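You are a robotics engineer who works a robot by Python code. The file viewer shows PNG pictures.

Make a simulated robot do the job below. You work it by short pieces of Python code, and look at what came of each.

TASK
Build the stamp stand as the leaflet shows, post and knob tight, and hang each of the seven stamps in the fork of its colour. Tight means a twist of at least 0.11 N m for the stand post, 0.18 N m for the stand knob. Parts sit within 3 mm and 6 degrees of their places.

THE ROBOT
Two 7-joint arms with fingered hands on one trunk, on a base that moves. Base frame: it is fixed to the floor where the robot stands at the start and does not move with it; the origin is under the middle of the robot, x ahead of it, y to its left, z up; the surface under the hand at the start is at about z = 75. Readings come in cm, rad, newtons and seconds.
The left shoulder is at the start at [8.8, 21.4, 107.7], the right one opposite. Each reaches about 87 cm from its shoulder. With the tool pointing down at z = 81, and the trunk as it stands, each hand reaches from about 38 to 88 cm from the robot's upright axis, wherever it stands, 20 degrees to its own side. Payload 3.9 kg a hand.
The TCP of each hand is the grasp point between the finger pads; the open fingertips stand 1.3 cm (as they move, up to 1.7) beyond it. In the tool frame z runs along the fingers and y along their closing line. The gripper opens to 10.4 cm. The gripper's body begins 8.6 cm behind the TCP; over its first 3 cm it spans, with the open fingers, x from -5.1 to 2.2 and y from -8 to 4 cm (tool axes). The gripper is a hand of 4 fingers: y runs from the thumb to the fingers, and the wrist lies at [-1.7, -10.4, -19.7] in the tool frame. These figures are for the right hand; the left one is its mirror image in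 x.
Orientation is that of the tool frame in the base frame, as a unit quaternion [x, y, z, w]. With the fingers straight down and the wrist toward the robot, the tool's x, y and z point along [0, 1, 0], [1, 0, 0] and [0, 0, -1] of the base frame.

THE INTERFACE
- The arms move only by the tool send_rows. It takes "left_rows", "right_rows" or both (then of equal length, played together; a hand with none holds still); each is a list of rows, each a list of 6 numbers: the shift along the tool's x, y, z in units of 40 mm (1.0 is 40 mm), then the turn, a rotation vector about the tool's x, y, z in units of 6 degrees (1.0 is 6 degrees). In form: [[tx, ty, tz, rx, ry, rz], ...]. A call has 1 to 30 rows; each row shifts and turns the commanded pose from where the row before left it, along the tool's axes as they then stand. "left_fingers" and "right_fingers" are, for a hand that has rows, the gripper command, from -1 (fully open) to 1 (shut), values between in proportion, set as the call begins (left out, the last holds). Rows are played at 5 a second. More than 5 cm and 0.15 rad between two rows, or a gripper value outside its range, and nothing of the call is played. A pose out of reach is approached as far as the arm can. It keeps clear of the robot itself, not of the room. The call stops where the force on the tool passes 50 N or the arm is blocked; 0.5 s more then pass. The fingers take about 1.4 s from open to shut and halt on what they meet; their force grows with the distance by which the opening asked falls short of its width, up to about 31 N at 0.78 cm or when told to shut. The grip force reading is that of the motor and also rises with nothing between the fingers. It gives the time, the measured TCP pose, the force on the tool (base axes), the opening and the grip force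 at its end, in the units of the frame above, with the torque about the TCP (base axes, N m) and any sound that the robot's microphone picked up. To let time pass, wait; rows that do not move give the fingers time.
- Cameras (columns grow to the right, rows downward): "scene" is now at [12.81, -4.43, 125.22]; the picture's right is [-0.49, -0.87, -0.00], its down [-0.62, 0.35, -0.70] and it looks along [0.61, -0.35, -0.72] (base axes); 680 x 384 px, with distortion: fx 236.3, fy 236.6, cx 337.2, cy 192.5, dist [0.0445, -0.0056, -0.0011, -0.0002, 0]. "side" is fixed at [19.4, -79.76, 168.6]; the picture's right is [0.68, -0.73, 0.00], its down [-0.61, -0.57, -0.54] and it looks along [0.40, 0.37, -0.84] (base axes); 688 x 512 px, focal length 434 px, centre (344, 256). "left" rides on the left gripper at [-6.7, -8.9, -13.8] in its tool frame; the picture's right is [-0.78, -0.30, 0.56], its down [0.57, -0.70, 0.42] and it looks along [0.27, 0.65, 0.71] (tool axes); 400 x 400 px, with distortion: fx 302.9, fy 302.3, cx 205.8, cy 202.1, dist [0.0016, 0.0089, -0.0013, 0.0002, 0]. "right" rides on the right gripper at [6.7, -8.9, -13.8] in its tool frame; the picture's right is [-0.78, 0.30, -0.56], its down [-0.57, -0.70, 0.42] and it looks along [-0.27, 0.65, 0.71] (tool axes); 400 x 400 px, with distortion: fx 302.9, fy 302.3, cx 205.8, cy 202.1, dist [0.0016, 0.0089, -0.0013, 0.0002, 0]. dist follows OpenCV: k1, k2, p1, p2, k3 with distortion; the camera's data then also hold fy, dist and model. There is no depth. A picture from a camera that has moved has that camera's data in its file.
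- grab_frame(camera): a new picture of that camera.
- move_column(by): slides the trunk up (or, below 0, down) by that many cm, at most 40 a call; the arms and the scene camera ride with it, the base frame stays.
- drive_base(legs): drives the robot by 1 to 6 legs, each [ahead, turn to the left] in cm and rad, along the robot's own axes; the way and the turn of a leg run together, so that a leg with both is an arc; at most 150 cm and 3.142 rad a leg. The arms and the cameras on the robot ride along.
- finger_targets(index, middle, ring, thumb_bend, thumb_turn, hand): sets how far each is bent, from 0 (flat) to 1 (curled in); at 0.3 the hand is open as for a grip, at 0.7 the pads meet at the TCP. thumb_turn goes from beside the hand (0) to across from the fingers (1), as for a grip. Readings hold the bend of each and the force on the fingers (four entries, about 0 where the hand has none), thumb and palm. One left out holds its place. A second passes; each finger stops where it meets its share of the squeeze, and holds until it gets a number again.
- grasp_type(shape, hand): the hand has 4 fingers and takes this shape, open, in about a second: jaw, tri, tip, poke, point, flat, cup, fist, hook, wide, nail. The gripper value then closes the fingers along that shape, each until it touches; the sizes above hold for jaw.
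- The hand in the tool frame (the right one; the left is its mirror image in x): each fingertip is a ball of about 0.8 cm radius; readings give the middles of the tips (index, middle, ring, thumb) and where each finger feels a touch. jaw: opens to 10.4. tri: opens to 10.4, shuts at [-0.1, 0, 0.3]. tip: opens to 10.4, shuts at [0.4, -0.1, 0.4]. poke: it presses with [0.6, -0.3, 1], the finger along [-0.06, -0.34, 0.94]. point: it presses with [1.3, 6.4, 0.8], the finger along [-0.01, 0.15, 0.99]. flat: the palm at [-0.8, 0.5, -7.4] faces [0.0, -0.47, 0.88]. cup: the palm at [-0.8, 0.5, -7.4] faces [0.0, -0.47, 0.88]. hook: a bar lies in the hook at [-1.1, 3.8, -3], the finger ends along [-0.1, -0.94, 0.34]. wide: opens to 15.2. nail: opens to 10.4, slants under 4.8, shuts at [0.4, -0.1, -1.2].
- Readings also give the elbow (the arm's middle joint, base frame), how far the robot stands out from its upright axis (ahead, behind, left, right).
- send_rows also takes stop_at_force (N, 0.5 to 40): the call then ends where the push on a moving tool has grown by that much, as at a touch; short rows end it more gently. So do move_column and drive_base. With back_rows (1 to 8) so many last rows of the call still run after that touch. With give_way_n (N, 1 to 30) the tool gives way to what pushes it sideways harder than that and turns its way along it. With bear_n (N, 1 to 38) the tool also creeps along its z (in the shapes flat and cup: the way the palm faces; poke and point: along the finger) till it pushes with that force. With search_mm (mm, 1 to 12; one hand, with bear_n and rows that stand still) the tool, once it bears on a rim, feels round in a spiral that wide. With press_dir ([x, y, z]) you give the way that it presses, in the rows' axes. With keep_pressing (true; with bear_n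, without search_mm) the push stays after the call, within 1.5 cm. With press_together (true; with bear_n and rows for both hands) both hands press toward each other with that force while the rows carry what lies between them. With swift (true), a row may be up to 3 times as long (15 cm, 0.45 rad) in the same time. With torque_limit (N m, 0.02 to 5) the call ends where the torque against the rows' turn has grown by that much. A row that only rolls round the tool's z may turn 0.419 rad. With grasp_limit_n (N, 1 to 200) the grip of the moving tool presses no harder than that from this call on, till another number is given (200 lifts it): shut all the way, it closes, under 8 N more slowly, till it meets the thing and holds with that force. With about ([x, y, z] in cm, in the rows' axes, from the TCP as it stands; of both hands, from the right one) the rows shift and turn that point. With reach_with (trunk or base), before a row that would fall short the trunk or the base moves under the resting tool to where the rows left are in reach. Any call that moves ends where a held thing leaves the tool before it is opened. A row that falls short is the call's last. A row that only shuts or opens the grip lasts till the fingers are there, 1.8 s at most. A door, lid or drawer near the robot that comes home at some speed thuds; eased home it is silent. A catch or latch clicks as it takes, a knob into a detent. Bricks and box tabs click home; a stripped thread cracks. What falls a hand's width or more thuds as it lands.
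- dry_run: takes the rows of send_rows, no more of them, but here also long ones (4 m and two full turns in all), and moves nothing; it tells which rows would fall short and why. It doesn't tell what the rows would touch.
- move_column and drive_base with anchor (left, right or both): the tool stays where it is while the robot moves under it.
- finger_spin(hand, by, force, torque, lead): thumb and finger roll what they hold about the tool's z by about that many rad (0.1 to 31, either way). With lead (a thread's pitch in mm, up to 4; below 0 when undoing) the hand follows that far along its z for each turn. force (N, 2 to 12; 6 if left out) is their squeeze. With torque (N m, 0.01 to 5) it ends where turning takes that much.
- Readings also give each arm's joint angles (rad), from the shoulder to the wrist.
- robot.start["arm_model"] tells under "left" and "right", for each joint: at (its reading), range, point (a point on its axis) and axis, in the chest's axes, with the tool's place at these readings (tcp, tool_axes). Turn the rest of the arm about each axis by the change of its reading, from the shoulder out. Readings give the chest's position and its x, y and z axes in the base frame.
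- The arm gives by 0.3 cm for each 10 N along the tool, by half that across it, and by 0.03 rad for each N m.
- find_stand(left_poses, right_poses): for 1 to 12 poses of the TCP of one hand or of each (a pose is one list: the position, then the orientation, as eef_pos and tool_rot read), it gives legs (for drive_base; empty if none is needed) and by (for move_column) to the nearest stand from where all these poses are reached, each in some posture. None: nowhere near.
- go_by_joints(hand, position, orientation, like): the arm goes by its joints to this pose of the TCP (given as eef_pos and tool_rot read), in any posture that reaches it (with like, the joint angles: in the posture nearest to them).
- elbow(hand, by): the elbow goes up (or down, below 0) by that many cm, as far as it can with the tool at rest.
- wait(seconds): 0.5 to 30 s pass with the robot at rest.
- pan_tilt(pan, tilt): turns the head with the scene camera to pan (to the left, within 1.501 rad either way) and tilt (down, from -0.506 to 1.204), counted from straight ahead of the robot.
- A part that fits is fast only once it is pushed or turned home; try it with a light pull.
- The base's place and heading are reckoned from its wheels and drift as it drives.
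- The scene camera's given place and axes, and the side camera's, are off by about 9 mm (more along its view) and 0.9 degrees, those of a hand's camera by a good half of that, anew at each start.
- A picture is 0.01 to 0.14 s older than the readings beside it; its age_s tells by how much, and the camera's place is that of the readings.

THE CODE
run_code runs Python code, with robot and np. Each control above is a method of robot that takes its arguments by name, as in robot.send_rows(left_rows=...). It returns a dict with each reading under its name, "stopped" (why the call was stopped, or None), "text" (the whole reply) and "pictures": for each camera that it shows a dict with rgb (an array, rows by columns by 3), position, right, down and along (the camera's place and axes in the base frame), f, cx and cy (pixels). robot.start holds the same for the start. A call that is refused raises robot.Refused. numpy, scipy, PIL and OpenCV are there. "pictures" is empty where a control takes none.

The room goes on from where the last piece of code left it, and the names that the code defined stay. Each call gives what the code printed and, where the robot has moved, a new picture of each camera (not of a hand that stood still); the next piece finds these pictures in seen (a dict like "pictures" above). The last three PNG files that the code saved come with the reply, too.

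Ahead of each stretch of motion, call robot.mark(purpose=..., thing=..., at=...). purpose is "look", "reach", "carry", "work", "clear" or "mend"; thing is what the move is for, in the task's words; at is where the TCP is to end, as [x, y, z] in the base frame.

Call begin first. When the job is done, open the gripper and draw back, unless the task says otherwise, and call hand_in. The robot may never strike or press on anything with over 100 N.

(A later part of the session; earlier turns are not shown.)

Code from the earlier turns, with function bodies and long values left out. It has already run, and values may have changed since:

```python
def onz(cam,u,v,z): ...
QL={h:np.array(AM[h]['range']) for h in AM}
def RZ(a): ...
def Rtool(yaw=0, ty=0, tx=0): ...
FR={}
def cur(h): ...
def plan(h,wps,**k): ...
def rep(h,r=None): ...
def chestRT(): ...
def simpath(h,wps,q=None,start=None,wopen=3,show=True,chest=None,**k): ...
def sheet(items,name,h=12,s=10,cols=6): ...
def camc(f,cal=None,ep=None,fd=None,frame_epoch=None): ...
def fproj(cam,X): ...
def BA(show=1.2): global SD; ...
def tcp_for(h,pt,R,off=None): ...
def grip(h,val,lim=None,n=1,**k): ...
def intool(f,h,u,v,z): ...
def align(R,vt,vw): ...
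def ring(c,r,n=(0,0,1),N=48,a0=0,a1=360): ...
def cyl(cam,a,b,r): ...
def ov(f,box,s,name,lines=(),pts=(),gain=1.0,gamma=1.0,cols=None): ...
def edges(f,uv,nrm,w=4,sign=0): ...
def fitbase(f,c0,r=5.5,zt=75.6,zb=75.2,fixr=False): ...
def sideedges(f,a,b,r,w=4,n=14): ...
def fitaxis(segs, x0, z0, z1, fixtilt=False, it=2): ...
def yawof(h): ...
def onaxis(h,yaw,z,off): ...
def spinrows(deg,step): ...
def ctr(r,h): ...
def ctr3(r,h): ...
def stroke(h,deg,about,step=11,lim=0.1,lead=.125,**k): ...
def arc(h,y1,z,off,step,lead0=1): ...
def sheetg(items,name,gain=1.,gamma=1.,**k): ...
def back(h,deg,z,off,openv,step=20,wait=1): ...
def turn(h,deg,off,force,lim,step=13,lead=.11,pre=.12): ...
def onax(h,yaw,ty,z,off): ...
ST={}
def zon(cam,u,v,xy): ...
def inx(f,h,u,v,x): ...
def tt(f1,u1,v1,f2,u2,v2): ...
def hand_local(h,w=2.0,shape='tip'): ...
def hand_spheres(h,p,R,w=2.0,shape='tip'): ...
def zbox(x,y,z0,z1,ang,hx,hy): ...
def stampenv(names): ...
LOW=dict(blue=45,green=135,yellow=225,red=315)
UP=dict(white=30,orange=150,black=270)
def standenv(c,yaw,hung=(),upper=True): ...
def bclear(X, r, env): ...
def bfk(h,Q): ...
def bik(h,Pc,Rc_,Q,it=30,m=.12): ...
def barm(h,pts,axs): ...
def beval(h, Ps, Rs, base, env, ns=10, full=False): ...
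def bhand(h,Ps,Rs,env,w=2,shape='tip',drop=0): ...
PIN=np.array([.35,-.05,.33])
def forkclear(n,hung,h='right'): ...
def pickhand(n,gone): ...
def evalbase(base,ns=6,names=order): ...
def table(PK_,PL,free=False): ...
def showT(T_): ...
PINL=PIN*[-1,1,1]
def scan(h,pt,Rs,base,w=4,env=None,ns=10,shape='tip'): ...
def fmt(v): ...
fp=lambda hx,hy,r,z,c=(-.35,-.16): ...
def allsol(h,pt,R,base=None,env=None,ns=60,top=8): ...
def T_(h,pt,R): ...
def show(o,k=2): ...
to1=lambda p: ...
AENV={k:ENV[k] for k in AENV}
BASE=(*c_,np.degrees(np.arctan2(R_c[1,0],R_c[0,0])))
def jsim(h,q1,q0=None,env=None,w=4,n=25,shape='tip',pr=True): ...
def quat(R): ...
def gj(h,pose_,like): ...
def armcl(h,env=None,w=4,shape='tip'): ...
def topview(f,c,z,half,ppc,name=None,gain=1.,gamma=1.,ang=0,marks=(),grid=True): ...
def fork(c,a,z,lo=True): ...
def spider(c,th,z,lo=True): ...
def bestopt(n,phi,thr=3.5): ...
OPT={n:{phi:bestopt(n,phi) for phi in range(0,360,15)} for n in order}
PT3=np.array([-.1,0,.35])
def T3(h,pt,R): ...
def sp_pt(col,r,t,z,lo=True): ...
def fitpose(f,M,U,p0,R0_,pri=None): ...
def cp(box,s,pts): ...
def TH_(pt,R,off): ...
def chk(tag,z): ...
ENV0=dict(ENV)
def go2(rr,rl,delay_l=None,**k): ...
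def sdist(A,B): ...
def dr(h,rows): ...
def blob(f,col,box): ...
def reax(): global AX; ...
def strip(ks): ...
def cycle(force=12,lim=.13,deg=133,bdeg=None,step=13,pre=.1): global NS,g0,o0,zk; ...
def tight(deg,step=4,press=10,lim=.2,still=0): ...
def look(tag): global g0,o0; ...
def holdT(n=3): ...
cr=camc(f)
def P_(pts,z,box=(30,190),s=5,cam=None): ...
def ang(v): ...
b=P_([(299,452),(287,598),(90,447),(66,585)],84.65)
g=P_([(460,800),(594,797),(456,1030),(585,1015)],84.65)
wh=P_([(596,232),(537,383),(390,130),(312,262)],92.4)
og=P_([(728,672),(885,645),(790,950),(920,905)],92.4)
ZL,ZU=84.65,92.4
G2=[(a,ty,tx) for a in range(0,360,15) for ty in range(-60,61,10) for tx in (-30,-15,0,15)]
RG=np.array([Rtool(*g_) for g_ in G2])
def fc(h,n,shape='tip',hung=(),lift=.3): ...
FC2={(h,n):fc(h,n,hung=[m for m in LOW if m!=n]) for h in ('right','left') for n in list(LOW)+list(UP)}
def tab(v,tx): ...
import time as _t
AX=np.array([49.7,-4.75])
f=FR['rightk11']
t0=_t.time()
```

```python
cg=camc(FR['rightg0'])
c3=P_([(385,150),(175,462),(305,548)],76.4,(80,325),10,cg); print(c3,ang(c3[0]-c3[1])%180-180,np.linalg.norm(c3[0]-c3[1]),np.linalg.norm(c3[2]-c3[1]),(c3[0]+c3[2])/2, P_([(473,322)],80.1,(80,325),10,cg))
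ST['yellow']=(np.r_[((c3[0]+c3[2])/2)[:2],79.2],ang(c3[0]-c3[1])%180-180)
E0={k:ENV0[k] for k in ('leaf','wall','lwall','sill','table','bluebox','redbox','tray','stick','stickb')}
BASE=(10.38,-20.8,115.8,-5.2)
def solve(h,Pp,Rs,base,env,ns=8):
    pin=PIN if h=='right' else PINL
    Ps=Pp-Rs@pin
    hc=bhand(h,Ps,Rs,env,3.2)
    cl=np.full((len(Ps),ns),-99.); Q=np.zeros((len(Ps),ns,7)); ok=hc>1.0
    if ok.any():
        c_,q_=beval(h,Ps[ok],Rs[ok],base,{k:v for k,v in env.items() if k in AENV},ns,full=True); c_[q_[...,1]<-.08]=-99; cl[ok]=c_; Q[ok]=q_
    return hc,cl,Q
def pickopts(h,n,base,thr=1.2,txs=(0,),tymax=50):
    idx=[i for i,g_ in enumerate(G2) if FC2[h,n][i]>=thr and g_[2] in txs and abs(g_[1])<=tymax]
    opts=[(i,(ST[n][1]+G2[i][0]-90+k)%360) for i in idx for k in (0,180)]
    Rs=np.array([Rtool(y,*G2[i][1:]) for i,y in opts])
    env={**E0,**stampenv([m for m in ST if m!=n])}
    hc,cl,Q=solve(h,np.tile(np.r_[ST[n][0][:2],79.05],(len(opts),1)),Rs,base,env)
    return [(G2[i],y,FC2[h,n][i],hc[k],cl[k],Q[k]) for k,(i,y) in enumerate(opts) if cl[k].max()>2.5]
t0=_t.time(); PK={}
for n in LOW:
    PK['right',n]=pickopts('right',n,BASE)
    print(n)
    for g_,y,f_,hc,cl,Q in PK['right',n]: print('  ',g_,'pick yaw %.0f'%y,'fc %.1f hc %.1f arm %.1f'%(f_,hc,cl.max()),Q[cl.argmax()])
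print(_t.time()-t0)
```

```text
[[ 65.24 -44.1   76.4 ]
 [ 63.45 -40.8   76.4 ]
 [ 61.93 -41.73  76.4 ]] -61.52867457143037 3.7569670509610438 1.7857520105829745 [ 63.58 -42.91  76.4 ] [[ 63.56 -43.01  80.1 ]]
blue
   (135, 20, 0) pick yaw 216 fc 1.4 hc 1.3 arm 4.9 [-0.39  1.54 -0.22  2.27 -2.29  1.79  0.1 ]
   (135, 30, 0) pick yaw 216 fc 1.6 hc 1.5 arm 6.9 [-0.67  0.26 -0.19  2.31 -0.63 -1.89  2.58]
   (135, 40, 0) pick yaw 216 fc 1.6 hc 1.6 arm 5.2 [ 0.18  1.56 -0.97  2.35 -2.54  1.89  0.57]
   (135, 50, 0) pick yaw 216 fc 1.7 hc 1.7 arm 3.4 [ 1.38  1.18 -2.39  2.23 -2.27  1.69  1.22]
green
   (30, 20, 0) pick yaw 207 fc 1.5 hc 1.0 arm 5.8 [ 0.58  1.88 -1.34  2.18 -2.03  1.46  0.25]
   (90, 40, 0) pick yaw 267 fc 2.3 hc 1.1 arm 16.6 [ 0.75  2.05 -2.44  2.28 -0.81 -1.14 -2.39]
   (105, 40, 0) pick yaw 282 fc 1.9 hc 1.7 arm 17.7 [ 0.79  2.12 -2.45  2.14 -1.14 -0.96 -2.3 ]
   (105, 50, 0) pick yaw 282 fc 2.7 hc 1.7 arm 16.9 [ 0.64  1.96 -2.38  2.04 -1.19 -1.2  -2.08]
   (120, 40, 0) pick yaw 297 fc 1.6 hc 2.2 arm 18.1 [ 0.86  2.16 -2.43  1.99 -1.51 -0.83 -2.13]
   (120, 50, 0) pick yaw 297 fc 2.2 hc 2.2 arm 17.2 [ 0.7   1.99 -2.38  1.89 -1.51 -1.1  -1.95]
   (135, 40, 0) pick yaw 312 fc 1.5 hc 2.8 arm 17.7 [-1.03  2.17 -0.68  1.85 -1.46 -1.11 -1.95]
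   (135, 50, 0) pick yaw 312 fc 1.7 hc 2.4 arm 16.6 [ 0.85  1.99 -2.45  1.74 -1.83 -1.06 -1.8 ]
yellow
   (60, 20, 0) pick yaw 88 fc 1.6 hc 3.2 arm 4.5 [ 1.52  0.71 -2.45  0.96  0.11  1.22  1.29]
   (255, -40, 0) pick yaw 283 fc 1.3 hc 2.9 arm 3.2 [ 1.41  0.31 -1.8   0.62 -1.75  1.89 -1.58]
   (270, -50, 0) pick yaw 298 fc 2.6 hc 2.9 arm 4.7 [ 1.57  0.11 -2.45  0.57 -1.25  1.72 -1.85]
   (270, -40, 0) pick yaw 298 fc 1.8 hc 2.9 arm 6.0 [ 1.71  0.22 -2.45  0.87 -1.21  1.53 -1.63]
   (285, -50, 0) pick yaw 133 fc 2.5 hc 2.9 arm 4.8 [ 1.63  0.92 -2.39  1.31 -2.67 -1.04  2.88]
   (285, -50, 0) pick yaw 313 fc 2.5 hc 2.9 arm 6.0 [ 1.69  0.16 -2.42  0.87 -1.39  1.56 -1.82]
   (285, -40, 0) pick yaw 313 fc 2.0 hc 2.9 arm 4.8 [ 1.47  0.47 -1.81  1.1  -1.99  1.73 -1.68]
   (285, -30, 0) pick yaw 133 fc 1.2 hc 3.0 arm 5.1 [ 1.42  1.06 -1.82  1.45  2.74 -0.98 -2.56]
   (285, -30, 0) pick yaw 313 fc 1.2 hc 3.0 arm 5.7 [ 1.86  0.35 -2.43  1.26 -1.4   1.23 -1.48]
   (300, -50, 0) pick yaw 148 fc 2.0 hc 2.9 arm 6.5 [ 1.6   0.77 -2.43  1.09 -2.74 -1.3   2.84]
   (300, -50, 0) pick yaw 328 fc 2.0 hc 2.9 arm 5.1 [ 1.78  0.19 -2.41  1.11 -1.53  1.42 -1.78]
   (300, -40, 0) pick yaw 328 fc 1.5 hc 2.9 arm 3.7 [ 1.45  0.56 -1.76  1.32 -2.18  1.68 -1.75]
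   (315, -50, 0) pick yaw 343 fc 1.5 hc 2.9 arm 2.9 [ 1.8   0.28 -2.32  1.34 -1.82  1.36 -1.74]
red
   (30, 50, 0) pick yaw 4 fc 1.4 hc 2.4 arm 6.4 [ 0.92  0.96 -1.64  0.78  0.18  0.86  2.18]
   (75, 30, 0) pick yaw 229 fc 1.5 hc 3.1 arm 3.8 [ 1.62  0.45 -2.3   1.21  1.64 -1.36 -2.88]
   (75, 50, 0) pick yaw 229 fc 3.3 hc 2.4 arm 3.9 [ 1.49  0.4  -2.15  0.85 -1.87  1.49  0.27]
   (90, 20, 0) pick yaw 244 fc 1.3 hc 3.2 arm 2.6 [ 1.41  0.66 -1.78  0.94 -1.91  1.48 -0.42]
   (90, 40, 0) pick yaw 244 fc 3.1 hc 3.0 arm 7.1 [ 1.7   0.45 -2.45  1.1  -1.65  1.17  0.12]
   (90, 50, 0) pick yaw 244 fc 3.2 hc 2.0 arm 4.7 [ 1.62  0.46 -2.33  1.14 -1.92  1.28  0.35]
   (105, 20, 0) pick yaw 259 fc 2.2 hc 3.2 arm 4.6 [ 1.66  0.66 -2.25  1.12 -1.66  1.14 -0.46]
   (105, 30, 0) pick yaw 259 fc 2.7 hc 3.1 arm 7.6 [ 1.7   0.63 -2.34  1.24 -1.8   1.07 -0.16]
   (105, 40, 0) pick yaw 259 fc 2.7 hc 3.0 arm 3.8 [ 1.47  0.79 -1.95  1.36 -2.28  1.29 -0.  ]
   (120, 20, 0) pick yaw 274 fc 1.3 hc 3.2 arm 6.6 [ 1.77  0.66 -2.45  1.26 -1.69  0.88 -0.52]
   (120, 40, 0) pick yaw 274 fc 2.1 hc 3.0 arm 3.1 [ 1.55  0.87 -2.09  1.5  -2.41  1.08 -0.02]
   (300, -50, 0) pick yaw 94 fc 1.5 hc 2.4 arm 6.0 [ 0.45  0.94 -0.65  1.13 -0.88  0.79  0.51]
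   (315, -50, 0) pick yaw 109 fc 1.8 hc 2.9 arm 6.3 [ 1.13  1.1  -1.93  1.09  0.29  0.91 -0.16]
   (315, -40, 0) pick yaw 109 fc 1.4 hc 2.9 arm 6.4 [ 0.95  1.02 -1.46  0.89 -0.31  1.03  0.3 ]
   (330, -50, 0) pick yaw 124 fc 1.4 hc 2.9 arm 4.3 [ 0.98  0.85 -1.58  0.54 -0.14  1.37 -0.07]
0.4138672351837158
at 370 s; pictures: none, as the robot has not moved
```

```python
def pickopts(h,n,base,gone=(),thr=1.2,txs=(0,),tymax=50,ns=16):
    idx=[i for i,g_ in enumerate(G2) if FC2[h,n][i]>=thr and g_[2] in txs and abs(g_[1])<=tymax]
    opts=[(i,(ST[n][1]+G2[i][0]-90+k)%360) for i in idx for k in (0,180)]
    Rs=np.array([Rtool(y,*G2[i][1:]) for i,y in opts])
    env={**E0,**stampenv([m for m in ST if m!=n and m not in gone])}
    hc,cl,Q=solve(h,np.tile(np.r_[ST[n][0][:2],79.05],(len(opts),1)),Rs,base,env,ns)
    return [(G2[i],y,FC2[h,n][i],hc[k],cl[k],Q[k]) for k,(i,y) in enumerate(opts) if cl[k].max()>3]
PLC={}
def placeopts(h,g_,lo,base,ns=12):
    key=(h,g_,lo,tuple(base))
    if key not in PLC:
        phis=np.arange(0,360,15); r_=6.2 if lo else 5.2; z=(ZL if lo else ZU)+1.0
        Pp=np.c_[AX[0]+r_*np.cos(np.radians(phis)),AX[1]+r_*np.sin(np.radians(phis)),np.full(24,z)]
        Rs=np.array([Rtool(p_+g_[0],*g_[1:]) for p_ in phis])
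        PLC[key]=solve(h,Pp,Rs,base,E0,ns)
    return PLC[key]
def rank(h,n,bp,bl,gone=(),top=8,**k):
    out=[]
    for g_,y,f_,hc,cl,Q in pickopts(h,n,bp,gone,**k):
        h2,c2,Q2=placeopts(h,g_,n in LOW,bl)
        for j in range(24):
            if h2[j]<2.5: continue
            ok=c2[j]>3
            if not ok.any(): continue
            A=Q[cl>3];B=Q2[j][ok]; D=np.linalg.norm(A[:,None]-B[None],axis=2); a,b_=np.unravel_index(D.argmin(),D.shape)
            out.append((D[a,b_]+abs(g_[1])/60+max(0,2-f_)+max(0,2-hc),g_,y,j*15,f_,hc,cl[cl>3][a],h2[j],c2[j][ok][b_],A[a],B[b_]))
    out.sort(key=lambda x:x[0])
    for o in out[:top]: print('  %.1f'%o[0],o[1],'pick %.0f phi %d fc %.1f hc %.1f ac %.1f | hc %.1f ac %.1f'%o[2:9],o[9],o[10])
    return out
t0=_t.time()
for n,gone in (('yellow',()),('red',('yellow',)),('green',()),('blue',('green',)),('blue',()),('green',('blue',))):
    print(n,gone); rank('right',n,BASE,BASE,gone,top=6)
print(_t.time()-t0)
```

```text
yellow ()
  1.9 (285, -40, 0) pick 313 phi 135 fc 2.0 hc 2.9 ac 3.7 | hc 9.5 ac 3.6 [ 1.41  0.49 -1.7   1.12 -2.09  1.79 -1.7 ] [ 1.67 -0.08 -1.54  1.69 -2.54  1.47 -2.25]
  2.3 (285, -40, 0) pick 313 phi 165 fc 2.0 hc 2.9 ac 3.7 | hc 8.8 ac 4.7 [ 1.41  0.49 -1.7   1.12 -2.09  1.79 -1.7 ] [ 1.55  0.26 -1.56  2.04 -2.69  1.08 -2.58]
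  2.6 (285, -40, 0) pick 313 phi 180 fc 2.0 hc 2.9 ac 3.7 | hc 6.7 ac 7.9 [ 1.41  0.49 -1.7   1.12 -2.09  1.79 -1.7 ] [ 1.54  0.43 -1.6   2.11 -2.65  0.78 -2.8 ]
  2.6 (285, -30, 0) pick 313 phi 135 fc 1.2 hc 3.0 ac 5.7 | hc 9.6 ac 5.2 [ 1.87  0.34 -2.44  1.26 -1.4   1.23 -1.48] [ 2.1  -0.05 -1.71  1.68 -2.17  1.05 -1.93]
  2.7 (270, -40, 0) pick 298 phi 180 fc 1.8 hc 2.9 ac 4.1 | hc 7.3 ac 4.6 [ 1.43  0.4  -1.76  0.88 -1.91  1.83 -1.63] [ 1.65  0.28 -1.62  2.09 -2.69  1.06 -2.47]
  2.7 (300, -40, 0) pick 328 phi 150 fc 1.5 hc 2.9 ac 4.8 | hc 9.5 ac 5.2 [ 1.71  0.43 -2.16  1.29 -1.81  1.44 -1.65] [ 1.67  0.2  -1.61  1.97 -2.64  1.03 -2.49]
red ('yellow',)
  2.7 (300, -50, 0) pick 94 phi 195 fc 1.5 hc 2.4 ac 4.5 | hc 3.5 ac 3.8 [ 1.04  1.22 -1.76  1.38  0.38  0.53 -0.18] [ 1.23  0.7  -1.81  2.19  0.1  -0.25 -0.1 ]
  2.8 (315, -50, 0) pick 109 phi 180 fc 1.8 hc 2.9 ac 6.3 | hc 4.1 ac 4.0 [ 1.14  1.1  -1.94  1.09  0.3   0.91 -0.17] [ 1.08  0.65 -1.67  2.22  0.41 -0.39 -0.48]
  3.1 (300, -50, 0) pick 94 phi 180 fc 1.5 hc 2.4 ac 4.7 | hc 5.7 ac 4.6 [ 1.01  1.22 -1.72  1.37  0.33  0.53 -0.15] [ 0.77  0.55 -1.55  2.24  0.12 -0.7  -0.36]
  3.1 (315, -50, 0) pick 109 phi 165 fc 1.8 hc 2.9 ac 7.0 | hc 6.9 ac 4.1 [ 0.98  1.09 -1.65  1.04  0.04  0.92 -0.04] [ 0.78  0.49 -1.54  2.19  0.14 -0.72 -0.37]
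  3.3 (315, -40, 0) pick 109 phi 165 fc 1.4 hc 2.9 ac 5.5 | hc 6.7 ac 5.6 [ 1.27  1.03 -2.12  1.01  0.27  0.96  0.04] [ 1.56  0.48 -1.94  2.11 -0.03 -0.45  0.63]
  3.5 (120, 40, 0) pick 274 phi 330 fc 2.1 hc 3.0 ac 3.8 | hc 3.6 ac 7.5 [ 1.67  0.77 -2.28  1.48 -2.3   0.99  0.08] [ 1.81 -0.06 -2.28  0.72 -2.74 -1.27 -1.05]
green ()
  3.6 (120, 50, 0) pick 297 phi 315 fc 2.2 hc 2.2 ac 17.2 | hc 2.8 ac 7.0 [ 0.77  1.99 -2.45  1.89 -1.51 -1.1  -1.95] [ 1.77  0.15 -2.18  0.97 -2.73 -1.1  -0.94]
  4.0 (135, 40, 0) pick 312 phi 315 fc 1.5 hc 2.8 ac 17.7 | hc 2.7 ac 7.7 [ 1.    2.18 -2.45  1.86 -1.94 -0.75 -1.89] [ 1.88 -0.05 -2.38  0.82 -2.6  -1.25 -1.13]
  4.3 (120, 40, 0) pick 297 phi 330 fc 1.6 hc 2.2 ac 18.1 | hc 3.6 ac 7.5 [ 0.87  2.16 -2.45  1.99 -1.52 -0.83 -2.13] [ 1.81 -0.06 -2.28  0.72 -2.74 -1.27 -1.05]
  4.3 (105, 50, 0) pick 282 phi 330 fc 2.7 hc 1.7 ac 16.9 | hc 3.7 ac 6.9 [ 0.67  1.96 -2.42  2.04 -1.2  -1.2  -2.08] [ 1.74  0.09 -2.17  0.87 -2.74 -1.13 -0.9 ]
  5.1 (90, 50, 0) pick 267 phi 345 fc 3.1 hc 1.2 ac 15.8 | hc 4.1 ac 6.6 [ 0.62  1.91 -2.38  2.19 -0.89 -1.34 -2.16] [ 1.72  0.03 -2.17  0.77 -2.74 -1.16 -0.87]
  5.9 (105, 40, 0) pick 282 phi 345 fc 1.9 hc 1.7 ac 17.7 | hc 4.2 ac 4.7 [ 0.71  2.1  -2.38  2.14 -1.13 -0.98 -2.29] [ 1.5   0.09 -1.54  0.82  2.6  -1.25 -0.71]
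blue ('green',)
  3.9 (60, 50, 0) pick 321 phi 15 fc 2.8 hc 1.7 ac 15.2 | hc 4.5 ac 5.6 [ 0.94  2.01 -2.45  1.82 -1.97 -0.98 -1.85] [ 1.7  -0.07 -2.17  0.63 -2.74 -1.18 -0.82]
  4.0 (45, 40, 0) pick 306 phi 30 fc 1.8 hc 2.2 ac 17.4 | hc 3.1 ac 6.5 [ 0.91  2.15 -2.45  2.06 -1.61 -0.79 -2.21] [ 1.85 -0.03 -2.17  0.86 -2.74 -0.96 -0.89]
  4.1 (135, 40, 0) pick 216 phi 315 fc 1.6 hc 3.0 ac 3.7 | hc 2.7 ac 3.5 [ 1.5   1.32 -2.44  2.28 -2.24  1.55  1.  ] [ 1.57  0.22 -2.09  0.95  0.01  1.15  2.  ]
  4.2 (135, 30, 0) pick 216 phi 330 fc 1.6 hc 3.1 ac 3.7 | hc 3.2 ac 4.3 [ 1.56  1.51 -2.45  2.29 -2.19  1.47  0.71] [ 1.6   0.07 -2.11  0.74 -0.07  1.29  1.83]
  4.2 (135, 20, 0) pick 216 phi 345 fc 1.4 hc 3.2 ac 3.5 | hc 3.7 ac 4.7 [ 1.62  1.67 -2.44  2.26 -2.09  1.42  0.41] [ 1.64 -0.05 -2.15  0.62 -0.09  1.36  1.6 ]
  4.5 (30, 40, 0) pick 291 phi 45 fc 1.6 hc 3.0 ac 17.5 | hc 3.8 ac 6.1 [ 0.8   2.08 -2.45  2.19 -1.23 -0.98 -2.39] [ 1.88 -0.08 -2.22  0.86 -2.65 -0.95 -0.91]
blue ()
  4.5 (135, 40, 0) pick 216 phi 315 fc 1.6 hc 1.6 ac 3.7 | hc 2.7 ac 3.5 [ 1.5   1.32 -2.45  2.28 -2.24  1.55  1.  ] [ 1.57  0.22 -2.09  0.95  0.01  1.15  2.  ]
  4.7 (135, 30, 0) pick 216 phi 330 fc 1.6 hc 1.5 ac 3.7 | hc 3.2 ac 4.3 [ 1.56  1.51 -2.44  2.29 -2.19  1.47  0.7 ] [ 1.6   0.07 -2.11  0.74 -0.07  1.29  1.83]
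  5.0 (135, 20, 0) pick 216 phi 345 fc 1.4 hc 1.3 ac 3.5 | hc 3.7 ac 4.7 [ 1.62  1.67 -2.45  2.26 -2.09  1.42  0.41] [ 1.64 -0.05 -2.15  0.62 -0.09  1.36  1.6 ]
green ('blue',)
  3.6 (120, 50, 0) pick 297 phi 315 fc 2.2 hc 2.4 ac 17.2 | hc 2.8 ac 7.0 [ 0.77  1.99 -2.45  1.89 -1.51 -1.1  -1.95] [ 1.77  0.15 -2.18  0.97 -2.73 -1.1  -0.94]
  3.7 (45, 20, 0) pick 222 phi 30 fc 1.9 hc 3.2 ac 7.5 | hc 3.1 ac 3.1 [ 1.6   1.95 -2.45  2.27 -2.31  1.39  0.12] [ 2.09  0.02 -2.17  1.2  -2.74 -0.57 -1.  ]
  4.0 (105, 50, 0) pick 282 phi 330 fc 2.7 hc 2.4 ac 16.9 | hc 3.7 ac 6.9 [ 0.7   1.96 -2.45  2.04 -1.2  -1.19 -2.08] [ 1.74  0.09 -2.17  0.87 -2.74 -1.13 -0.9 ]
  4.0 (45, 30, 0) pick 222 phi 30 fc 2.3 hc 3.1 ac 7.0 | hc 2.9 ac 5.3 [ 1.51  1.83 -2.44  2.32 -2.45  1.44  0.43] [ 1.97  0.01 -2.17  1.05 -2.74 -0.76 -0.95]
  4.0 (135, 40, 0) pick 312 phi 315 fc 1.5 hc 2.8 ac 17.7 | hc 2.7 ac 7.7 [ 1.    2.18 -2.45  1.86 -1.94 -0.75 -1.89] [ 1.88 -0.05 -2.38  0.82 -2.6  -1.25 -1.13]
  4.2 (45, 10, 0) pick 222 phi 45 fc 1.3 hc 3.2 ac 7.9 | hc 4.4 ac 4.4 [ 1.65  2.   -2.45  2.19 -2.14  1.39 -0.14] [ 2.17 -0.07 -2.18  1.17 -2.74 -0.61 -1.21]
6.133233308792114
at 370 s; pictures: none, as the robot has not moved
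```

```python
def mkbase(hd,z=115.8,dx=0): 
    c=np.array([10.74,-20.83])+dx*RZ(hd)[:2,0]; return (round(c[0]-.35,2),round(c[1],2),z,hd)
def rank(h,n,bp,bl,gone=(),top=8,minh=3.5,mina=4,**k):
    out=[]
    for g_,y,f_,hc,cl,Q in pickopts(h,n,bp,gone,**k):
        if cl.max()<mina: continue
        h2,c2,Q2=placeopts(h,g_,n in LOW,bl)
        for j in range(24):
            if h2[j]<minh: continue
            ok=c2[j]>mina
            if not ok.any(): continue
            A=Q[cl>=mina];B=Q2[j][ok]; D=np.linalg.norm(A[:,None]-B[None],axis=2); a,b_=np.unravel_index(D.argmin(),D.shape)
            out.append((D[a,b_]+abs(g_[1])/60+max(0,2-f_)+max(0,2-hc),g_,y,j*15,f_,hc,cl[cl>=mina][a],h2[j],c2[j][ok][b_],A[a],B[b_]))
    out.sort(key=lambda x:x[0])
    for o in out[:top]: print('  %.1f'%o[0],o[1],'pick %.0f phi %d fc %.1f hc %.1f ac %.1f | hc %.1f ac %.1f'%o[2:9],o[9],o[10])
    return out
t0=_t.time()
for bp,bl in ((mkbase(-5),mkbase(15)),(mkbase(15),mkbase(15)),(mkbase(-30),mkbase(15)),(mkbase(15,126),mkbase(15,126))):
    print('=====',bp,bl)
    for n,gone in (('red',('yellow',)),('green',()),('blue',('green',)),('blue',()),('green',('blue',))):
        print(n,gone); rank('right',n,bp,bl,gone,top=3)
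print(_t.time()-t0)
```

```text
] [ 1.86  0.03 -1.77  1.68 -1.77  1.73  0.36]
  3.7 (135, 30, 0) pick 216 phi 150 fc 1.6 hc 1.5 ac 4.3 | hc 9.4 ac 10.8 [ 0.94  1.69 -1.75  2.33 -2.29  1.64  0.56] [ 1.73 -0.04 -1.7   1.44 -1.74  1.88  0.41]
green ('blue',)
  2.9 (45, 30, 0) pick 222 phi 210 fc 2.3 hc 3.1 ac 7.0 | hc 4.3 ac 8.8 [ 1.5   1.84 -2.43  2.32 -2.46  1.44  0.43] [ 1.69  0.05 -1.76  1.4  -1.44  1.89  0.76]
  3.0 (45, 20, 0) pick 222 phi 195 fc 1.9 hc 3.2 ac 7.4 | hc 6.3 ac 7.0 [ 1.13  1.95 -1.97  2.29 -2.28  1.39  0.14] [ 1.63  0.1  -1.71  1.27 -1.27  1.85  0.78]
  3.0 (30, 20, 0) pick 207 phi 210 fc 1.5 hc 2.8 ac 5.7 | hc 4.7 ac 5.5 [ 1.25  1.88 -2.06  2.18 -2.06  1.43  0.26] [ 1.57  0.15 -1.66  1.33 -1.34  1.89  0.8 ]
===== (np.float64(10.39), np.float64(-20.83), 115.8, 15) (np.float64(10.39), np.float64(-20.83), 115.8, 15)
red ('yellow',)
  1.8 (105, 20, 0) pick 259 phi 195 fc 2.2 hc 3.2 ac 4.3 | hc 5.1 ac 8.2 [ 1.69  1.17 -2.42  1.47 -1.78  1.09 -0.28] [ 1.86  0.15 -1.78  1.76 -1.67  1.68  0.23]
  1.9 (105, 20, 0) pick 259 phi 180 fc 2.2 hc 3.2 ac 4.3 | hc 6.6 ac 11.2 [ 1.71  1.16 -2.45  1.47 -1.77  1.08 -0.28] [ 2.    0.03 -1.88  1.56 -1.35  1.58  0.31]
  1.9 (90, 30, 0) pick 244 phi 195 fc 2.3 hc 3.1 ac 5.3 | hc 5.0 ac 7.7 [ 1.67  1.05 -2.44  1.41 -1.73  1.18  0.06] [ 1.93  0.02 -1.85  1.64 -1.54  1.68  0.53]
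green ()
  3.5 (120, 50, 0) pick 297 phi 330 fc 2.2 hc 2.2 ac 17.2 | hc 6.3 ac 8.0 [ 0.29  1.75 -2.43  2.1   1.98  1.67  1.07] [ 1.67  0.56 -2.44  1.3   0.46  1.13  1.79]
  3.7 (120, 50, 0) pick 297 phi 345 fc 2.2 hc 2.2 ac 17.2 | hc 6.4 ac 6.4 [ 0.29  1.75 -2.43  2.1   1.98  1.67  1.07] [ 1.57  0.36 -2.42  0.9   0.32  1.43  1.84]
  3.7 (135, 50, 0) pick 312 phi 315 fc 1.7 hc 2.4 ac 16.6 | hc 5.5 ac 7.9 [ 0.18  1.7  -2.44  1.58 -1.36 -1.68 -1.73] [ 1.8   0.44 -2.4   1.18 -2.62 -1.19 -1.16]
blue ('green',)
  3.3 (135, 20, 0) pick 216 phi 180 fc 1.4 hc 3.2 ac 4.1 | hc 5.7 ac 6.8 [ 1.35  2.34 -2.44  2.37 -2.33  1.37  0.26] [ 1.78  0.2  -1.71  1.85 -1.89  1.71  0.05]
  3.4 (45, 50, 0) pick 306 phi 30 fc 2.2 hc 2.4 ac 16.3 | hc 4.6 ac 5.3 [ 0.34  1.8  -2.44  2.19  1.82  1.62  0.91] [ 1.74  0.53 -2.44  1.46  0.77  0.86  1.75]
  3.6 (135, 20, 0) pick 216 phi 165 fc 1.4 hc 3.2 ac 4.1 | hc 8.0 ac 9.2 [ 1.35  2.34 -2.44  2.37 -2.33  1.37  0.26] [ 1.97  0.05 -1.83  1.63 -1.55  1.58  0.17]
blue ()
green ('blue',)
  3.4 (45, 30, 0) pick 222 phi 210 fc 2.3 hc 3.1 ac 6.5 | hc 4.3 ac 8.8 [ 1.    2.24 -2.29  2.38 -2.59  1.23  0.53] [ 1.69  0.05 -1.76  1.4  -1.44  1.89  0.76]
  3.4 (45, 20, 0) pick 222 phi 195 fc 1.9 hc 3.2 ac 6.2 | hc 6.3 ac 7.0 [ 0.5   2.23 -1.78  2.34 -2.3   1.03  0.35] [ 1.63  0.1  -1.71  1.27 -1.27  1.85  0.78]
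  3.5 (120, 50, 0) pick 297 phi 330 fc 2.2 hc 2.4 ac 17.2 | hc 6.3 ac 8.0 [ 0.28  1.75 -2.41  2.1   1.97  1.66  1.07] [ 1.67  0.56 -2.44  1.3   0.46  1.13  1.79]
===== (np.float64(10.39), np.float64(-20.83), 115.8, -30) (np.float64(10.39), np.float64(-20.83), 115.8, 15)
red ('yellow',)
  2.7 (120, 20, 0) pick 274 phi 165 fc 1.3 hc 3.2 ac 4.0 | hc 8.1 ac 12.2 [ 1.7   0.   -2.44  0.61 -1.31  0.89 -0.96] [ 2.12 -0.05 -1.96  1.49 -1.22  1.49  0.25]
  2.8 (120, 20, 0) pick 274 phi 180 fc 1.3 hc 3.2 ac 4.0 | hc 6.6 ac 8.4 [ 1.7   0.   -2.44  0.61 -1.31  0.89 -0.96] [ 2.37 -0.06 -2.05  1.7  -1.18  1.21  0.13]
  2.8 (120, 20, 0) pick 274 phi 150 fc 1.3 hc 3.2 ac 4.0 | hc 9.7 ac 15.5 [ 1.7   0.   -2.44  0.61 -1.31  0.89 -0.96] [ 1.94 -0.07 -1.89  1.27 -1.22  1.67  0.35]
green ()
  3.0 (135, 50, 0) pick 312 phi 315 fc 1.7 hc 2.4 ac 16.6 | hc 5.5 ac 8.1 [ 1.37  1.72 -2.44  1.77 -2.   -0.64 -1.74] [ 1.77  0.5  -2.31  1.2  -2.72 -1.16 -1.11]
  3.1 (120, 50, 0) pick 297 phi 330 fc 2.2 hc 2.2 ac 17.2 | hc 6.3 ac 7.4 [ 1.27  1.76 -2.44  1.9  -1.51 -0.68 -2.12] [ 1.75  0.45 -2.31  1.12 -2.71 -1.19 -1.09]
  3.2 (120, 40, 0) pick 297 phi 330 fc 1.6 hc 2.2 ac 18.1 | hc 3.6 ac 8.3 [ 1.05  1.89 -1.93  2.31  2.57  0.5  -0.03] [ 1.37  0.81 -1.55  1.5   2.57 -0.96 -0.59]
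blue ('green',)
  1.9 (120, 30, 0) pick 201 phi 150 fc 2.1 hc 3.1 ac 4.3 | hc 9.7 ac 9.6 [ 1.61  0.96 -2.25  2.27  1.27 -1.56 -2.18] [ 1.79 -0.07 -1.72  1.66  1.73 -1.85 -2.24]
  2.0 (135, 30, 0) pick 216 phi 180 fc 1.6 hc 3.1 ac 4.1 | hc 5.4 ac 4.2 [ 1.74  0.85 -2.33  2.03 -1.92  1.4   0.6 ] [ 1.84  0.14 -1.77  1.91 -1.96  1.68  0.27]
  2.1 (135, 30, 0) pick 216 phi 165 fc 1.6 hc 3.1 ac 4.1 | hc 7.7 ac 6.2 [ 1.74  0.85 -2.33  2.03 -1.92  1.4   0.6 ] [ 1.86  0.03 -1.77  1.68 -1.77  1.73  0.36]
blue ()
  2.1 (120, 30, 0) pick 201 phi 150 fc 2.1 hc 2.2 ac 4.3 | hc 9.7 ac 9.6 [ 1.13  1.11 -1.78  2.27  1.05 -1.89 -2.31] [ 1.79 -0.07 -1.72  1.66  1.73 -1.85 -2.24]
  2.5 (135, 30, 0) pick 216 phi 180 fc 1.6 hc 1.5 ac 4.6 | hc 5.4 ac 4.2 [ 1.47  1.04 -2.02  2.06 -2.1   1.63  0.48] [ 1.68  0.18 -1.69  1.92 -2.1   1.82  0.2 ]
  2.7 (135, 20, 0) pick 216 phi 180 fc 1.4 hc 1.3 ac 4.0 | hc 5.7 ac 6.8 [ 1.53  1.09 -2.05  2.01 -1.95  1.53  0.28] [ 1.78  0.2  -1.71  1.85 -1.89  1.71  0.05]
green ('blue',)
  2.1 (45, 30, 0) pick 222 phi 210 fc 2.3 hc 3.1 ac 6.7 | hc 4.3 ac 11.0 [ 1.78  0.99 -2.44  2.07 -2.09  1.31  0.49] [ 1.8   0.03 -1.84  1.41 -1.32  1.79  0.75]
  2.2 (45, 20, 0) pick 222 phi 195 fc 1.9 hc 3.2 ac 7.0 | hc 6.3 ac 9.6 [ 1.82  1.06 -2.44  2.01 -1.94  1.24  0.21] [ 1.75  0.08 -1.83  1.28 -1.12  1.75  0.74]
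  2.3 (45, 20, 0) pick 222 phi 210 fc 1.9 hc 3.2 ac 9.1 | hc 4.2 ac 9.0 [ 1.66  1.24 -2.44  2.35  0.91 -1.42 -2.68] [ 1.62  0.18 -1.62  1.82  1.82 -1.87 -2.12]
===== (np.float64(10.39), np.float64(-20.83), 126, 15) (np.float64(10.39), np.float64(-20.83), 126, 15)
red ('yellow',)
  1.8 (105, 20, 0) pick 259 phi 195 fc 2.2 hc 3.2 ac 4.6 | hc 5.1 ac 8.2 [ 0.81  1.15 -1.32  1.28 -2.34  1.34 -0.42] [ 1.31  0.11 -1.69  1.61 -2.19  1.89  0.12]
  1.9 (90, 30, 0) pick 244 phi 195 fc 2.3 hc 3.1 ac 5.3 | hc 5.0 ac 7.7 [ 1.07  1.03 -1.75  1.17 -2.14  1.33  0.  ] [ 1.41 -0.03 -1.8   1.46 -2.02  1.86  0.47]
  1.9 (105, 30, 0) pick 259 phi 195 fc 2.7 hc 3.1 ac 7.7 | hc 4.9 ac 5.3 [ 1.29  1.04 -2.15  1.32 -2.13  1.08  0.05] [ 1.51 -0.   -1.87  1.61 -2.08  1.76  0.39]
green ()
  3.5 (120, 50, 0) pick 297 phi 330 fc 2.2 hc 2.2 ac 17.2 | hc 6.3 ac 7.2 [ 0.13  1.35 -2.45  1.47 -0.89 -1.69 -1.67] [ 1.49  0.26 -2.34  0.78 -2.72 -1.25 -1.15]
  3.6 (135, 50, 0) pick 312 phi 315 fc 1.7 hc 2.4 ac 16.6 | hc 5.5 ac 7.5 [ 0.2   1.32 -2.42  1.63  2.05  1.75  1.12] [ 1.42  0.44 -2.45  1.08  0.45  1.13  1.7 ]
  3.7 (120, 40, 0) pick 297 phi 330 fc 1.6 hc 2.2 ac 17.9 | hc 3.6 ac 7.9 [ 0.34  1.44 -2.42  1.91  2.29  1.59  1.  ] [ 1.52  0.48 -2.45  1.21  0.46  0.93  1.61]
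blue ('green',)
  3.1 (120, 30, 0) pick 201 phi 345 fc 2.1 hc 3.1 ac 4.3 | hc 4.0 ac 9.0 [ 0.93  1.6  -2.44  2.3   0.79 -1.18 -1.81] [ 1.29  0.52 -1.6   1.19  2.44 -1.03 -0.9 ]
  3.1 (120, 40, 0) pick 201 phi 330 fc 2.1 hc 3.0 ac 4.2 | hc 3.6 ac 8.5 [ 0.91  1.45 -2.44  2.26  0.8  -1.3  -1.58] [ 1.14  0.64 -1.46  1.28  2.4  -0.99 -0.69]
  3.2 (120, 30, 0) pick 201 phi 0 fc 2.1 hc 3.1 ac 4.3 | hc 7.4 ac 6.8 [ 0.93  1.6  -2.44  2.3   0.78 -1.18 -1.81] [ 1.14  0.28 -1.24  0.9   2.05 -1.42 -1.  ]
blue ()
  3.1 (120, 30, 0) pick 201 phi 345 fc 2.1 hc 2.2 ac 4.3 | hc 4.0 ac 9.0 [ 0.92  1.6  -2.43  2.3   0.78 -1.18 -1.82] [ 1.29  0.52 -1.6   1.19  2.44 -1.03 -0.9 ]
  3.1 (120, 40, 0) pick 201 phi 330 fc 2.1 hc 2.2 ac 4.2 | hc 3.6 ac 8.5 [ 0.91  1.45 -2.44  2.26  0.8  -1.3  -1.58] [ 1.14  0.64 -1.46  1.28  2.4  -0.99 -0.69]
  3.2 (120, 30, 0) pick 201 phi 0 fc 2.1 hc 2.2 ac 4.3 | hc 7.4 ac 5.1 [ 0.49  1.67 -1.95  2.31  0.76 -1.28 -1.9 ] [ 1.06  0.25 -1.09  0.91  1.89 -1.48 -0.96]
green ('blue',)
  2.8 (45, 20, 0) pick 222 phi 210 fc 1.9 hc 3.2 ac 4.8 | hc 4.2 ac 9.2 [ 1.01  1.71 -2.45  2.03 -2.39  0.96  0.68] [ 1.41  0.02 -1.76  1.23 -1.62  1.8   0.59]
  2.8 (45, 30, 0) pick 222 phi 210 fc 2.3 hc 3.1 ac 5.3 | hc 4.3 ac 9.3 [ 0.8   1.63 -2.26  2.06 -2.54  1.14  0.96] [ 1.39 -0.06 -1.78  1.19 -1.73  1.88  0.71]
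  2.9 (45, 20, 0) pick 222 phi 195 fc 1.9 hc 3.2 ac 4.8 | hc 6.3 ac 7.2 [ 1.    1.72 -2.43  2.03 -2.39  0.97  0.68] [ 1.3  -0.02 -1.64  1.06 -1.63  1.88  0.71]
13.989148378372192
at 370 s; pictures: none, as the robot has not moved
```

```python
t0=_t.time()
for hd in (3,9):
    bp=bl=mkbase(hd)
    print('=====',hd)
    for n,gone in (('yellow',()),('red',('yellow',)),('blue',()),('green',('blue',))):
        print(n,gone); rank('right',n,bp,bl,gone,top=4,mina=3.5)
print(_t.time()-t0)
```

```text
===== 3
yellow ()
  1.5 (60, 30, 0) pick 88 phi 45 fc 2.3 hc 3.1 ac 3.8 | hc 6.5 ac 5.0 [ 1.42  0.82 -2.45  0.9   0.1   1.38  1.37] [ 1.72  0.05 -2.33  0.83  0.27  1.17  1.79]
  1.5 (60, 30, 0) pick 88 phi 30 fc 2.3 hc 3.1 ac 3.8 | hc 3.9 ac 5.4 [ 1.42  0.82 -2.45  0.9   0.1   1.38  1.37] [ 1.78  0.23 -2.3   1.16  0.34  0.87  1.84]
  1.7 (60, 20, 0) pick 88 phi 45 fc 1.6 hc 3.2 ac 4.5 | hc 4.7 ac 5.5 [ 1.51  0.97 -2.42  1.15  0.03  1.13  1.28] [ 1.74  0.2  -2.16  1.06  0.04  0.92  1.79]
  1.8 (60, 20, 0) pick 88 phi 60 fc 1.6 hc 3.2 ac 4.5 | hc 6.7 ac 5.2 [ 1.51  0.97 -2.42  1.15  0.03  1.13  1.28] [ 1.81 -0.01 -2.36  0.87  0.25  1.16  1.57]
red ('yellow',)
  1.7 (105, 20, 0) pick 259 phi 195 fc 2.2 hc 3.2 ac 4.7 | hc 5.1 ac 5.8 [ 1.31  1.04 -1.69  1.32 -2.1   1.4  -0.47] [ 1.64  0.01 -1.58  1.64 -1.96  1.89  0.02]
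  2.6 (120, 20, 0) pick 274 phi 180 fc 1.3 hc 3.2 ac 6.5 | hc 6.6 ac 6.5 [ 1.68  0.97 -2.3   1.42 -1.91  1.   -0.46] [ 1.65 -0.04 -1.57  1.57 -1.96  1.89  0.01]
  2.6 (30, 50, 0) pick 4 phi 45 fc 1.4 hc 2.4 ac 6.0 | hc 4.6 ac 6.8 [ 1.24  1.08 -2.16  0.79 -2.53 -0.95 -0.94] [ 1.79  0.08 -2.27  0.9  -2.55 -1.04 -0.92]
  3.0 (105, 20, 0) pick 259 phi 15 fc 2.2 hc 3.2 ac 4.5 | hc 5.2 ac 4.6 [ 1.73  0.8  -2.45  1.28 -1.6   1.05 -0.37] [ 1.52  0.14 -1.83  0.72 -0.45  1.31  1.76]
blue ()
  3.9 (135, 20, 0) pick 216 phi 180 fc 1.4 hc 1.3 ac 3.7 | hc 5.7 ac 4.2 [ 1.12  1.95 -2.03  2.34 -2.18  1.43  0.36] [ 1.7   0.04 -1.6   1.73 -2.05  1.78 -0.14]
  4.7 (135, 20, 0) pick 216 phi 345 fc 1.4 hc 1.3 ac 3.7 | hc 3.7 ac 3.6 [ 1.12  1.95 -2.03  2.34 -2.18  1.43  0.36] [ 1.42  0.26 -1.65  0.85 -0.69  1.32  1.82]
  4.9 (135, 40, 0) pick 216 phi 330 fc 1.6 hc 1.6 ac 3.7 | hc 6.0 ac 6.0 [ 1.38  1.55 -2.45  2.34 -2.34  1.56  1.01] [ 1.68  0.14 -2.45  0.85  0.34  1.37  1.75]
  5.0 (135, 50, 0) pick 216 phi 315 fc 1.7 hc 1.7 ac 3.9 | hc 5.5 ac 3.8 [ 0.68  1.58 -1.73  2.34 -2.54  1.85  1.03] [ 1.49  0.37 -2.09  0.99  0.05  1.23  2.05]
green ('blue',)
  3.6 (45, 10, 0) pick 222 phi 210 fc 1.3 hc 3.2 ac 7.9 | hc 4.0 ac 7.6 [ 0.99  2.15 -1.92  2.24 -2.1   1.24 -0.1 ] [ 1.68 -0.03 -1.65  1.24 -1.39  1.86  0.36]
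  3.7 (105, 50, 0) pick 282 phi 330 fc 2.7 hc 2.4 ac 16.7 | hc 3.7 ac 4.4 [ 0.69  1.97 -2.45  2.33  2.13  1.36  0.84] [ 1.71  0.39 -2.4   1.31  0.62  0.97  1.83]
  3.7 (60, 20, 0) pick 237 phi 210 fc 1.6 hc 3.2 ac 10.5 | hc 3.8 ac 10.2 [ 1.36  2.33 -2.37  2.39 -2.62  1.25 -0.1 ] [ 1.76 -0.07 -1.68  1.38 -1.55  1.84  0.35]
  3.7 (120, 50, 0) pick 297 phi 330 fc 2.2 hc 2.4 ac 17.2 | hc 6.3 ac 7.7 [ 0.53  1.92 -2.45  1.84 -1.4  -1.33 -1.88] [ 1.71  0.11 -2.26  0.77 -2.74 -1.35 -0.99]
===== 9
yellow ()
  1.5 (60, 30, 0) pick 88 phi 45 fc 2.3 hc 3.1 ac 3.8 | hc 6.5 ac 6.1 [ 1.29  1.06 -2.17  1.   -0.15  1.34  1.45] [ 1.58  0.3  -2.03  0.97 -0.13  1.09  1.94]
  1.6 (60, 30, 0) pick 88 phi 30 fc 2.3 hc 3.1 ac 3.8 | hc 3.9 ac 5.8 [ 1.19  1.08 -1.98  0.97 -0.29  1.37  1.51] [ 1.46  0.5  -1.83  1.18 -0.38  0.87  2.2 ]
  1.6 (60, 30, 0) pick 88 phi 60 fc 2.3 hc 3.1 ac 3.8 | hc 9.1 ac 5.5 [ 1.42  1.01 -2.44  1.04  0.06  1.32  1.35] [ 1.73  0.03 -2.45  0.78  0.32  1.33  1.65]
  1.7 (45, 40, 0) pick 73 phi 45 fc 2.0 hc 3.0 ac 3.5 | hc 5.9 ac 6.7 [ 1.14  1.09 -1.62  1.03  2.74 -1.37 -1.12] [ 1.5   0.4  -1.61  1.17  2.67 -0.98 -0.61]
red ('yellow',)
  1.7 (105, 20, 0) pick 259 phi 195 fc 2.2 hc 3.2 ac 4.4 | hc 5.1 ac 6.8 [ 1.72  0.98 -2.45  1.38 -1.69  1.06 -0.31] [ 2.09  0.01 -1.86  1.69 -1.5   1.48  0.16]
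  1.9 (90, 30, 0) pick 244 phi 195 fc 2.3 hc 3.1 ac 5.3 | hc 5.0 ac 6.7 [ 1.66  0.91 -2.38  1.32 -1.7   1.2   0.01] [ 1.93 -0.06 -1.8   1.57 -1.59  1.71  0.46]
  1.9 (105, 20, 0) pick 259 phi 180 fc 2.2 hc 3.2 ac 4.4 | hc 6.6 ac 10.3 [ 1.72  0.98 -2.45  1.38 -1.69  1.06 -0.31] [ 1.81 -0.02 -1.71  1.48 -1.6   1.78  0.26]
  2.0 (105, 30, 0) pick 259 phi 195 fc 2.7 hc 3.1 ac 7.6 | hc 4.9 ac 3.9 [ 1.65  1.04 -2.32  1.49 -1.97  1.13 -0.04] [ 1.71  0.05 -1.68  1.75 -1.96  1.86  0.3 ]
blue ()
  4.0 (135, 20, 0) pick 216 phi 180 fc 1.4 hc 1.3 ac 3.7 | hc 5.7 ac 5.4 [ 1.22  2.11 -2.22  2.36 -2.24  1.37  0.35] [ 1.93  0.08 -1.76  1.77 -1.8   1.58  0.01]
  4.6 (135, 40, 0) pick 216 phi 330 fc 1.6 hc 1.6 ac 3.6 | hc 6.0 ac 7.1 [ 1.29  1.7  -2.45  2.37 -2.41  1.54  1.02] [ 1.57  0.4  -2.16  0.99  0.01  1.27  1.87]
  4.7 (135, 30, 0) pick 216 phi 345 fc 1.6 hc 1.5 ac 3.7 | hc 6.5 ac 3.8 [ 1.15  1.95 -2.21  2.39 -2.36  1.46  0.67] [ 1.42  0.31 -1.76  0.78 -0.53  1.43  1.85]
  4.8 (135, 20, 0) pick 216 phi 345 fc 1.4 hc 1.3 ac 3.7 | hc 3.7 ac 6.8 [ 1.22  2.11 -2.22  2.36 -2.24  1.37  0.35] [ 1.48  0.46 -1.8   1.05 -0.53  1.19  1.8 ]
green ('blue',)
  3.3 (45, 20, 0) pick 222 phi 210 fc 1.9 hc 3.2 ac 7.4 | hc 4.2 ac 9.8 [ 1.14  2.28 -2.22  2.33 -2.37  1.24  0.14] [ 1.77  0.01 -1.77  1.34 -1.32  1.79  0.55]
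  3.4 (45, 30, 0) pick 222 phi 210 fc 2.3 hc 3.1 ac 6.7 | hc 4.3 ac 9.5 [ 1.05  2.15 -2.21  2.38 -2.55  1.31  0.49] [ 1.73 -0.06 -1.75  1.31 -1.45  1.89  0.68]
  3.5 (45, 20, 0) pick 222 phi 195 fc 1.9 hc 3.2 ac 7.4 | hc 6.3 ac 7.7 [ 1.14  2.28 -2.22  2.33 -2.37  1.24  0.14] [ 1.68 -0.04 -1.71  1.16 -1.27  1.86  0.7 ]
  3.6 (45, 10, 0) pick 222 phi 210 fc 1.3 hc 3.2 ac 7.9 | hc 4.0 ac 7.0 [ 1.05  2.29 -2.09  2.25 -2.14  1.18 -0.12] [ 1.63  0.1  -1.65  1.34 -1.38  1.85  0.43]
15.213894128799438
at 370 s; pictures: none, as the robot has not moved
```

```python
def stampmodel(c,a,z0=75.0,cam=None):
    c=np.array(c[:2]); L=[]
    B=np.array([(1.87,.87),(-1.87,.87),(-1.87,-.87),(1.87,-.87),(1.87,.87)])
    for z in (0,1.4): L.append(np.c_[B,np.zeros(5)]@RZ(a).T+np.r_[c,z0+z])
    for z,r_ in ((3.35,.95),(4.5,.95),(5.1,.58)): L.append(ring(np.r_[c,z0+z],r_))
    return L
f=FR['righte1']; ov(f,np.array([285,75,345,125]),16,'a.png',lines=stampmodel(ST['red'][0],ST['red'][1]))
ov(f,np.array([285,75,345,125]),16,'b.png')
f=FR['rightc2']; ov(f,np.array([50,315,170,400]),9,'c.png',lines=stampmodel([63.45,-42.45],-54))
```

```text
at 370 s; pictures: a.png, b.png, c.png
```

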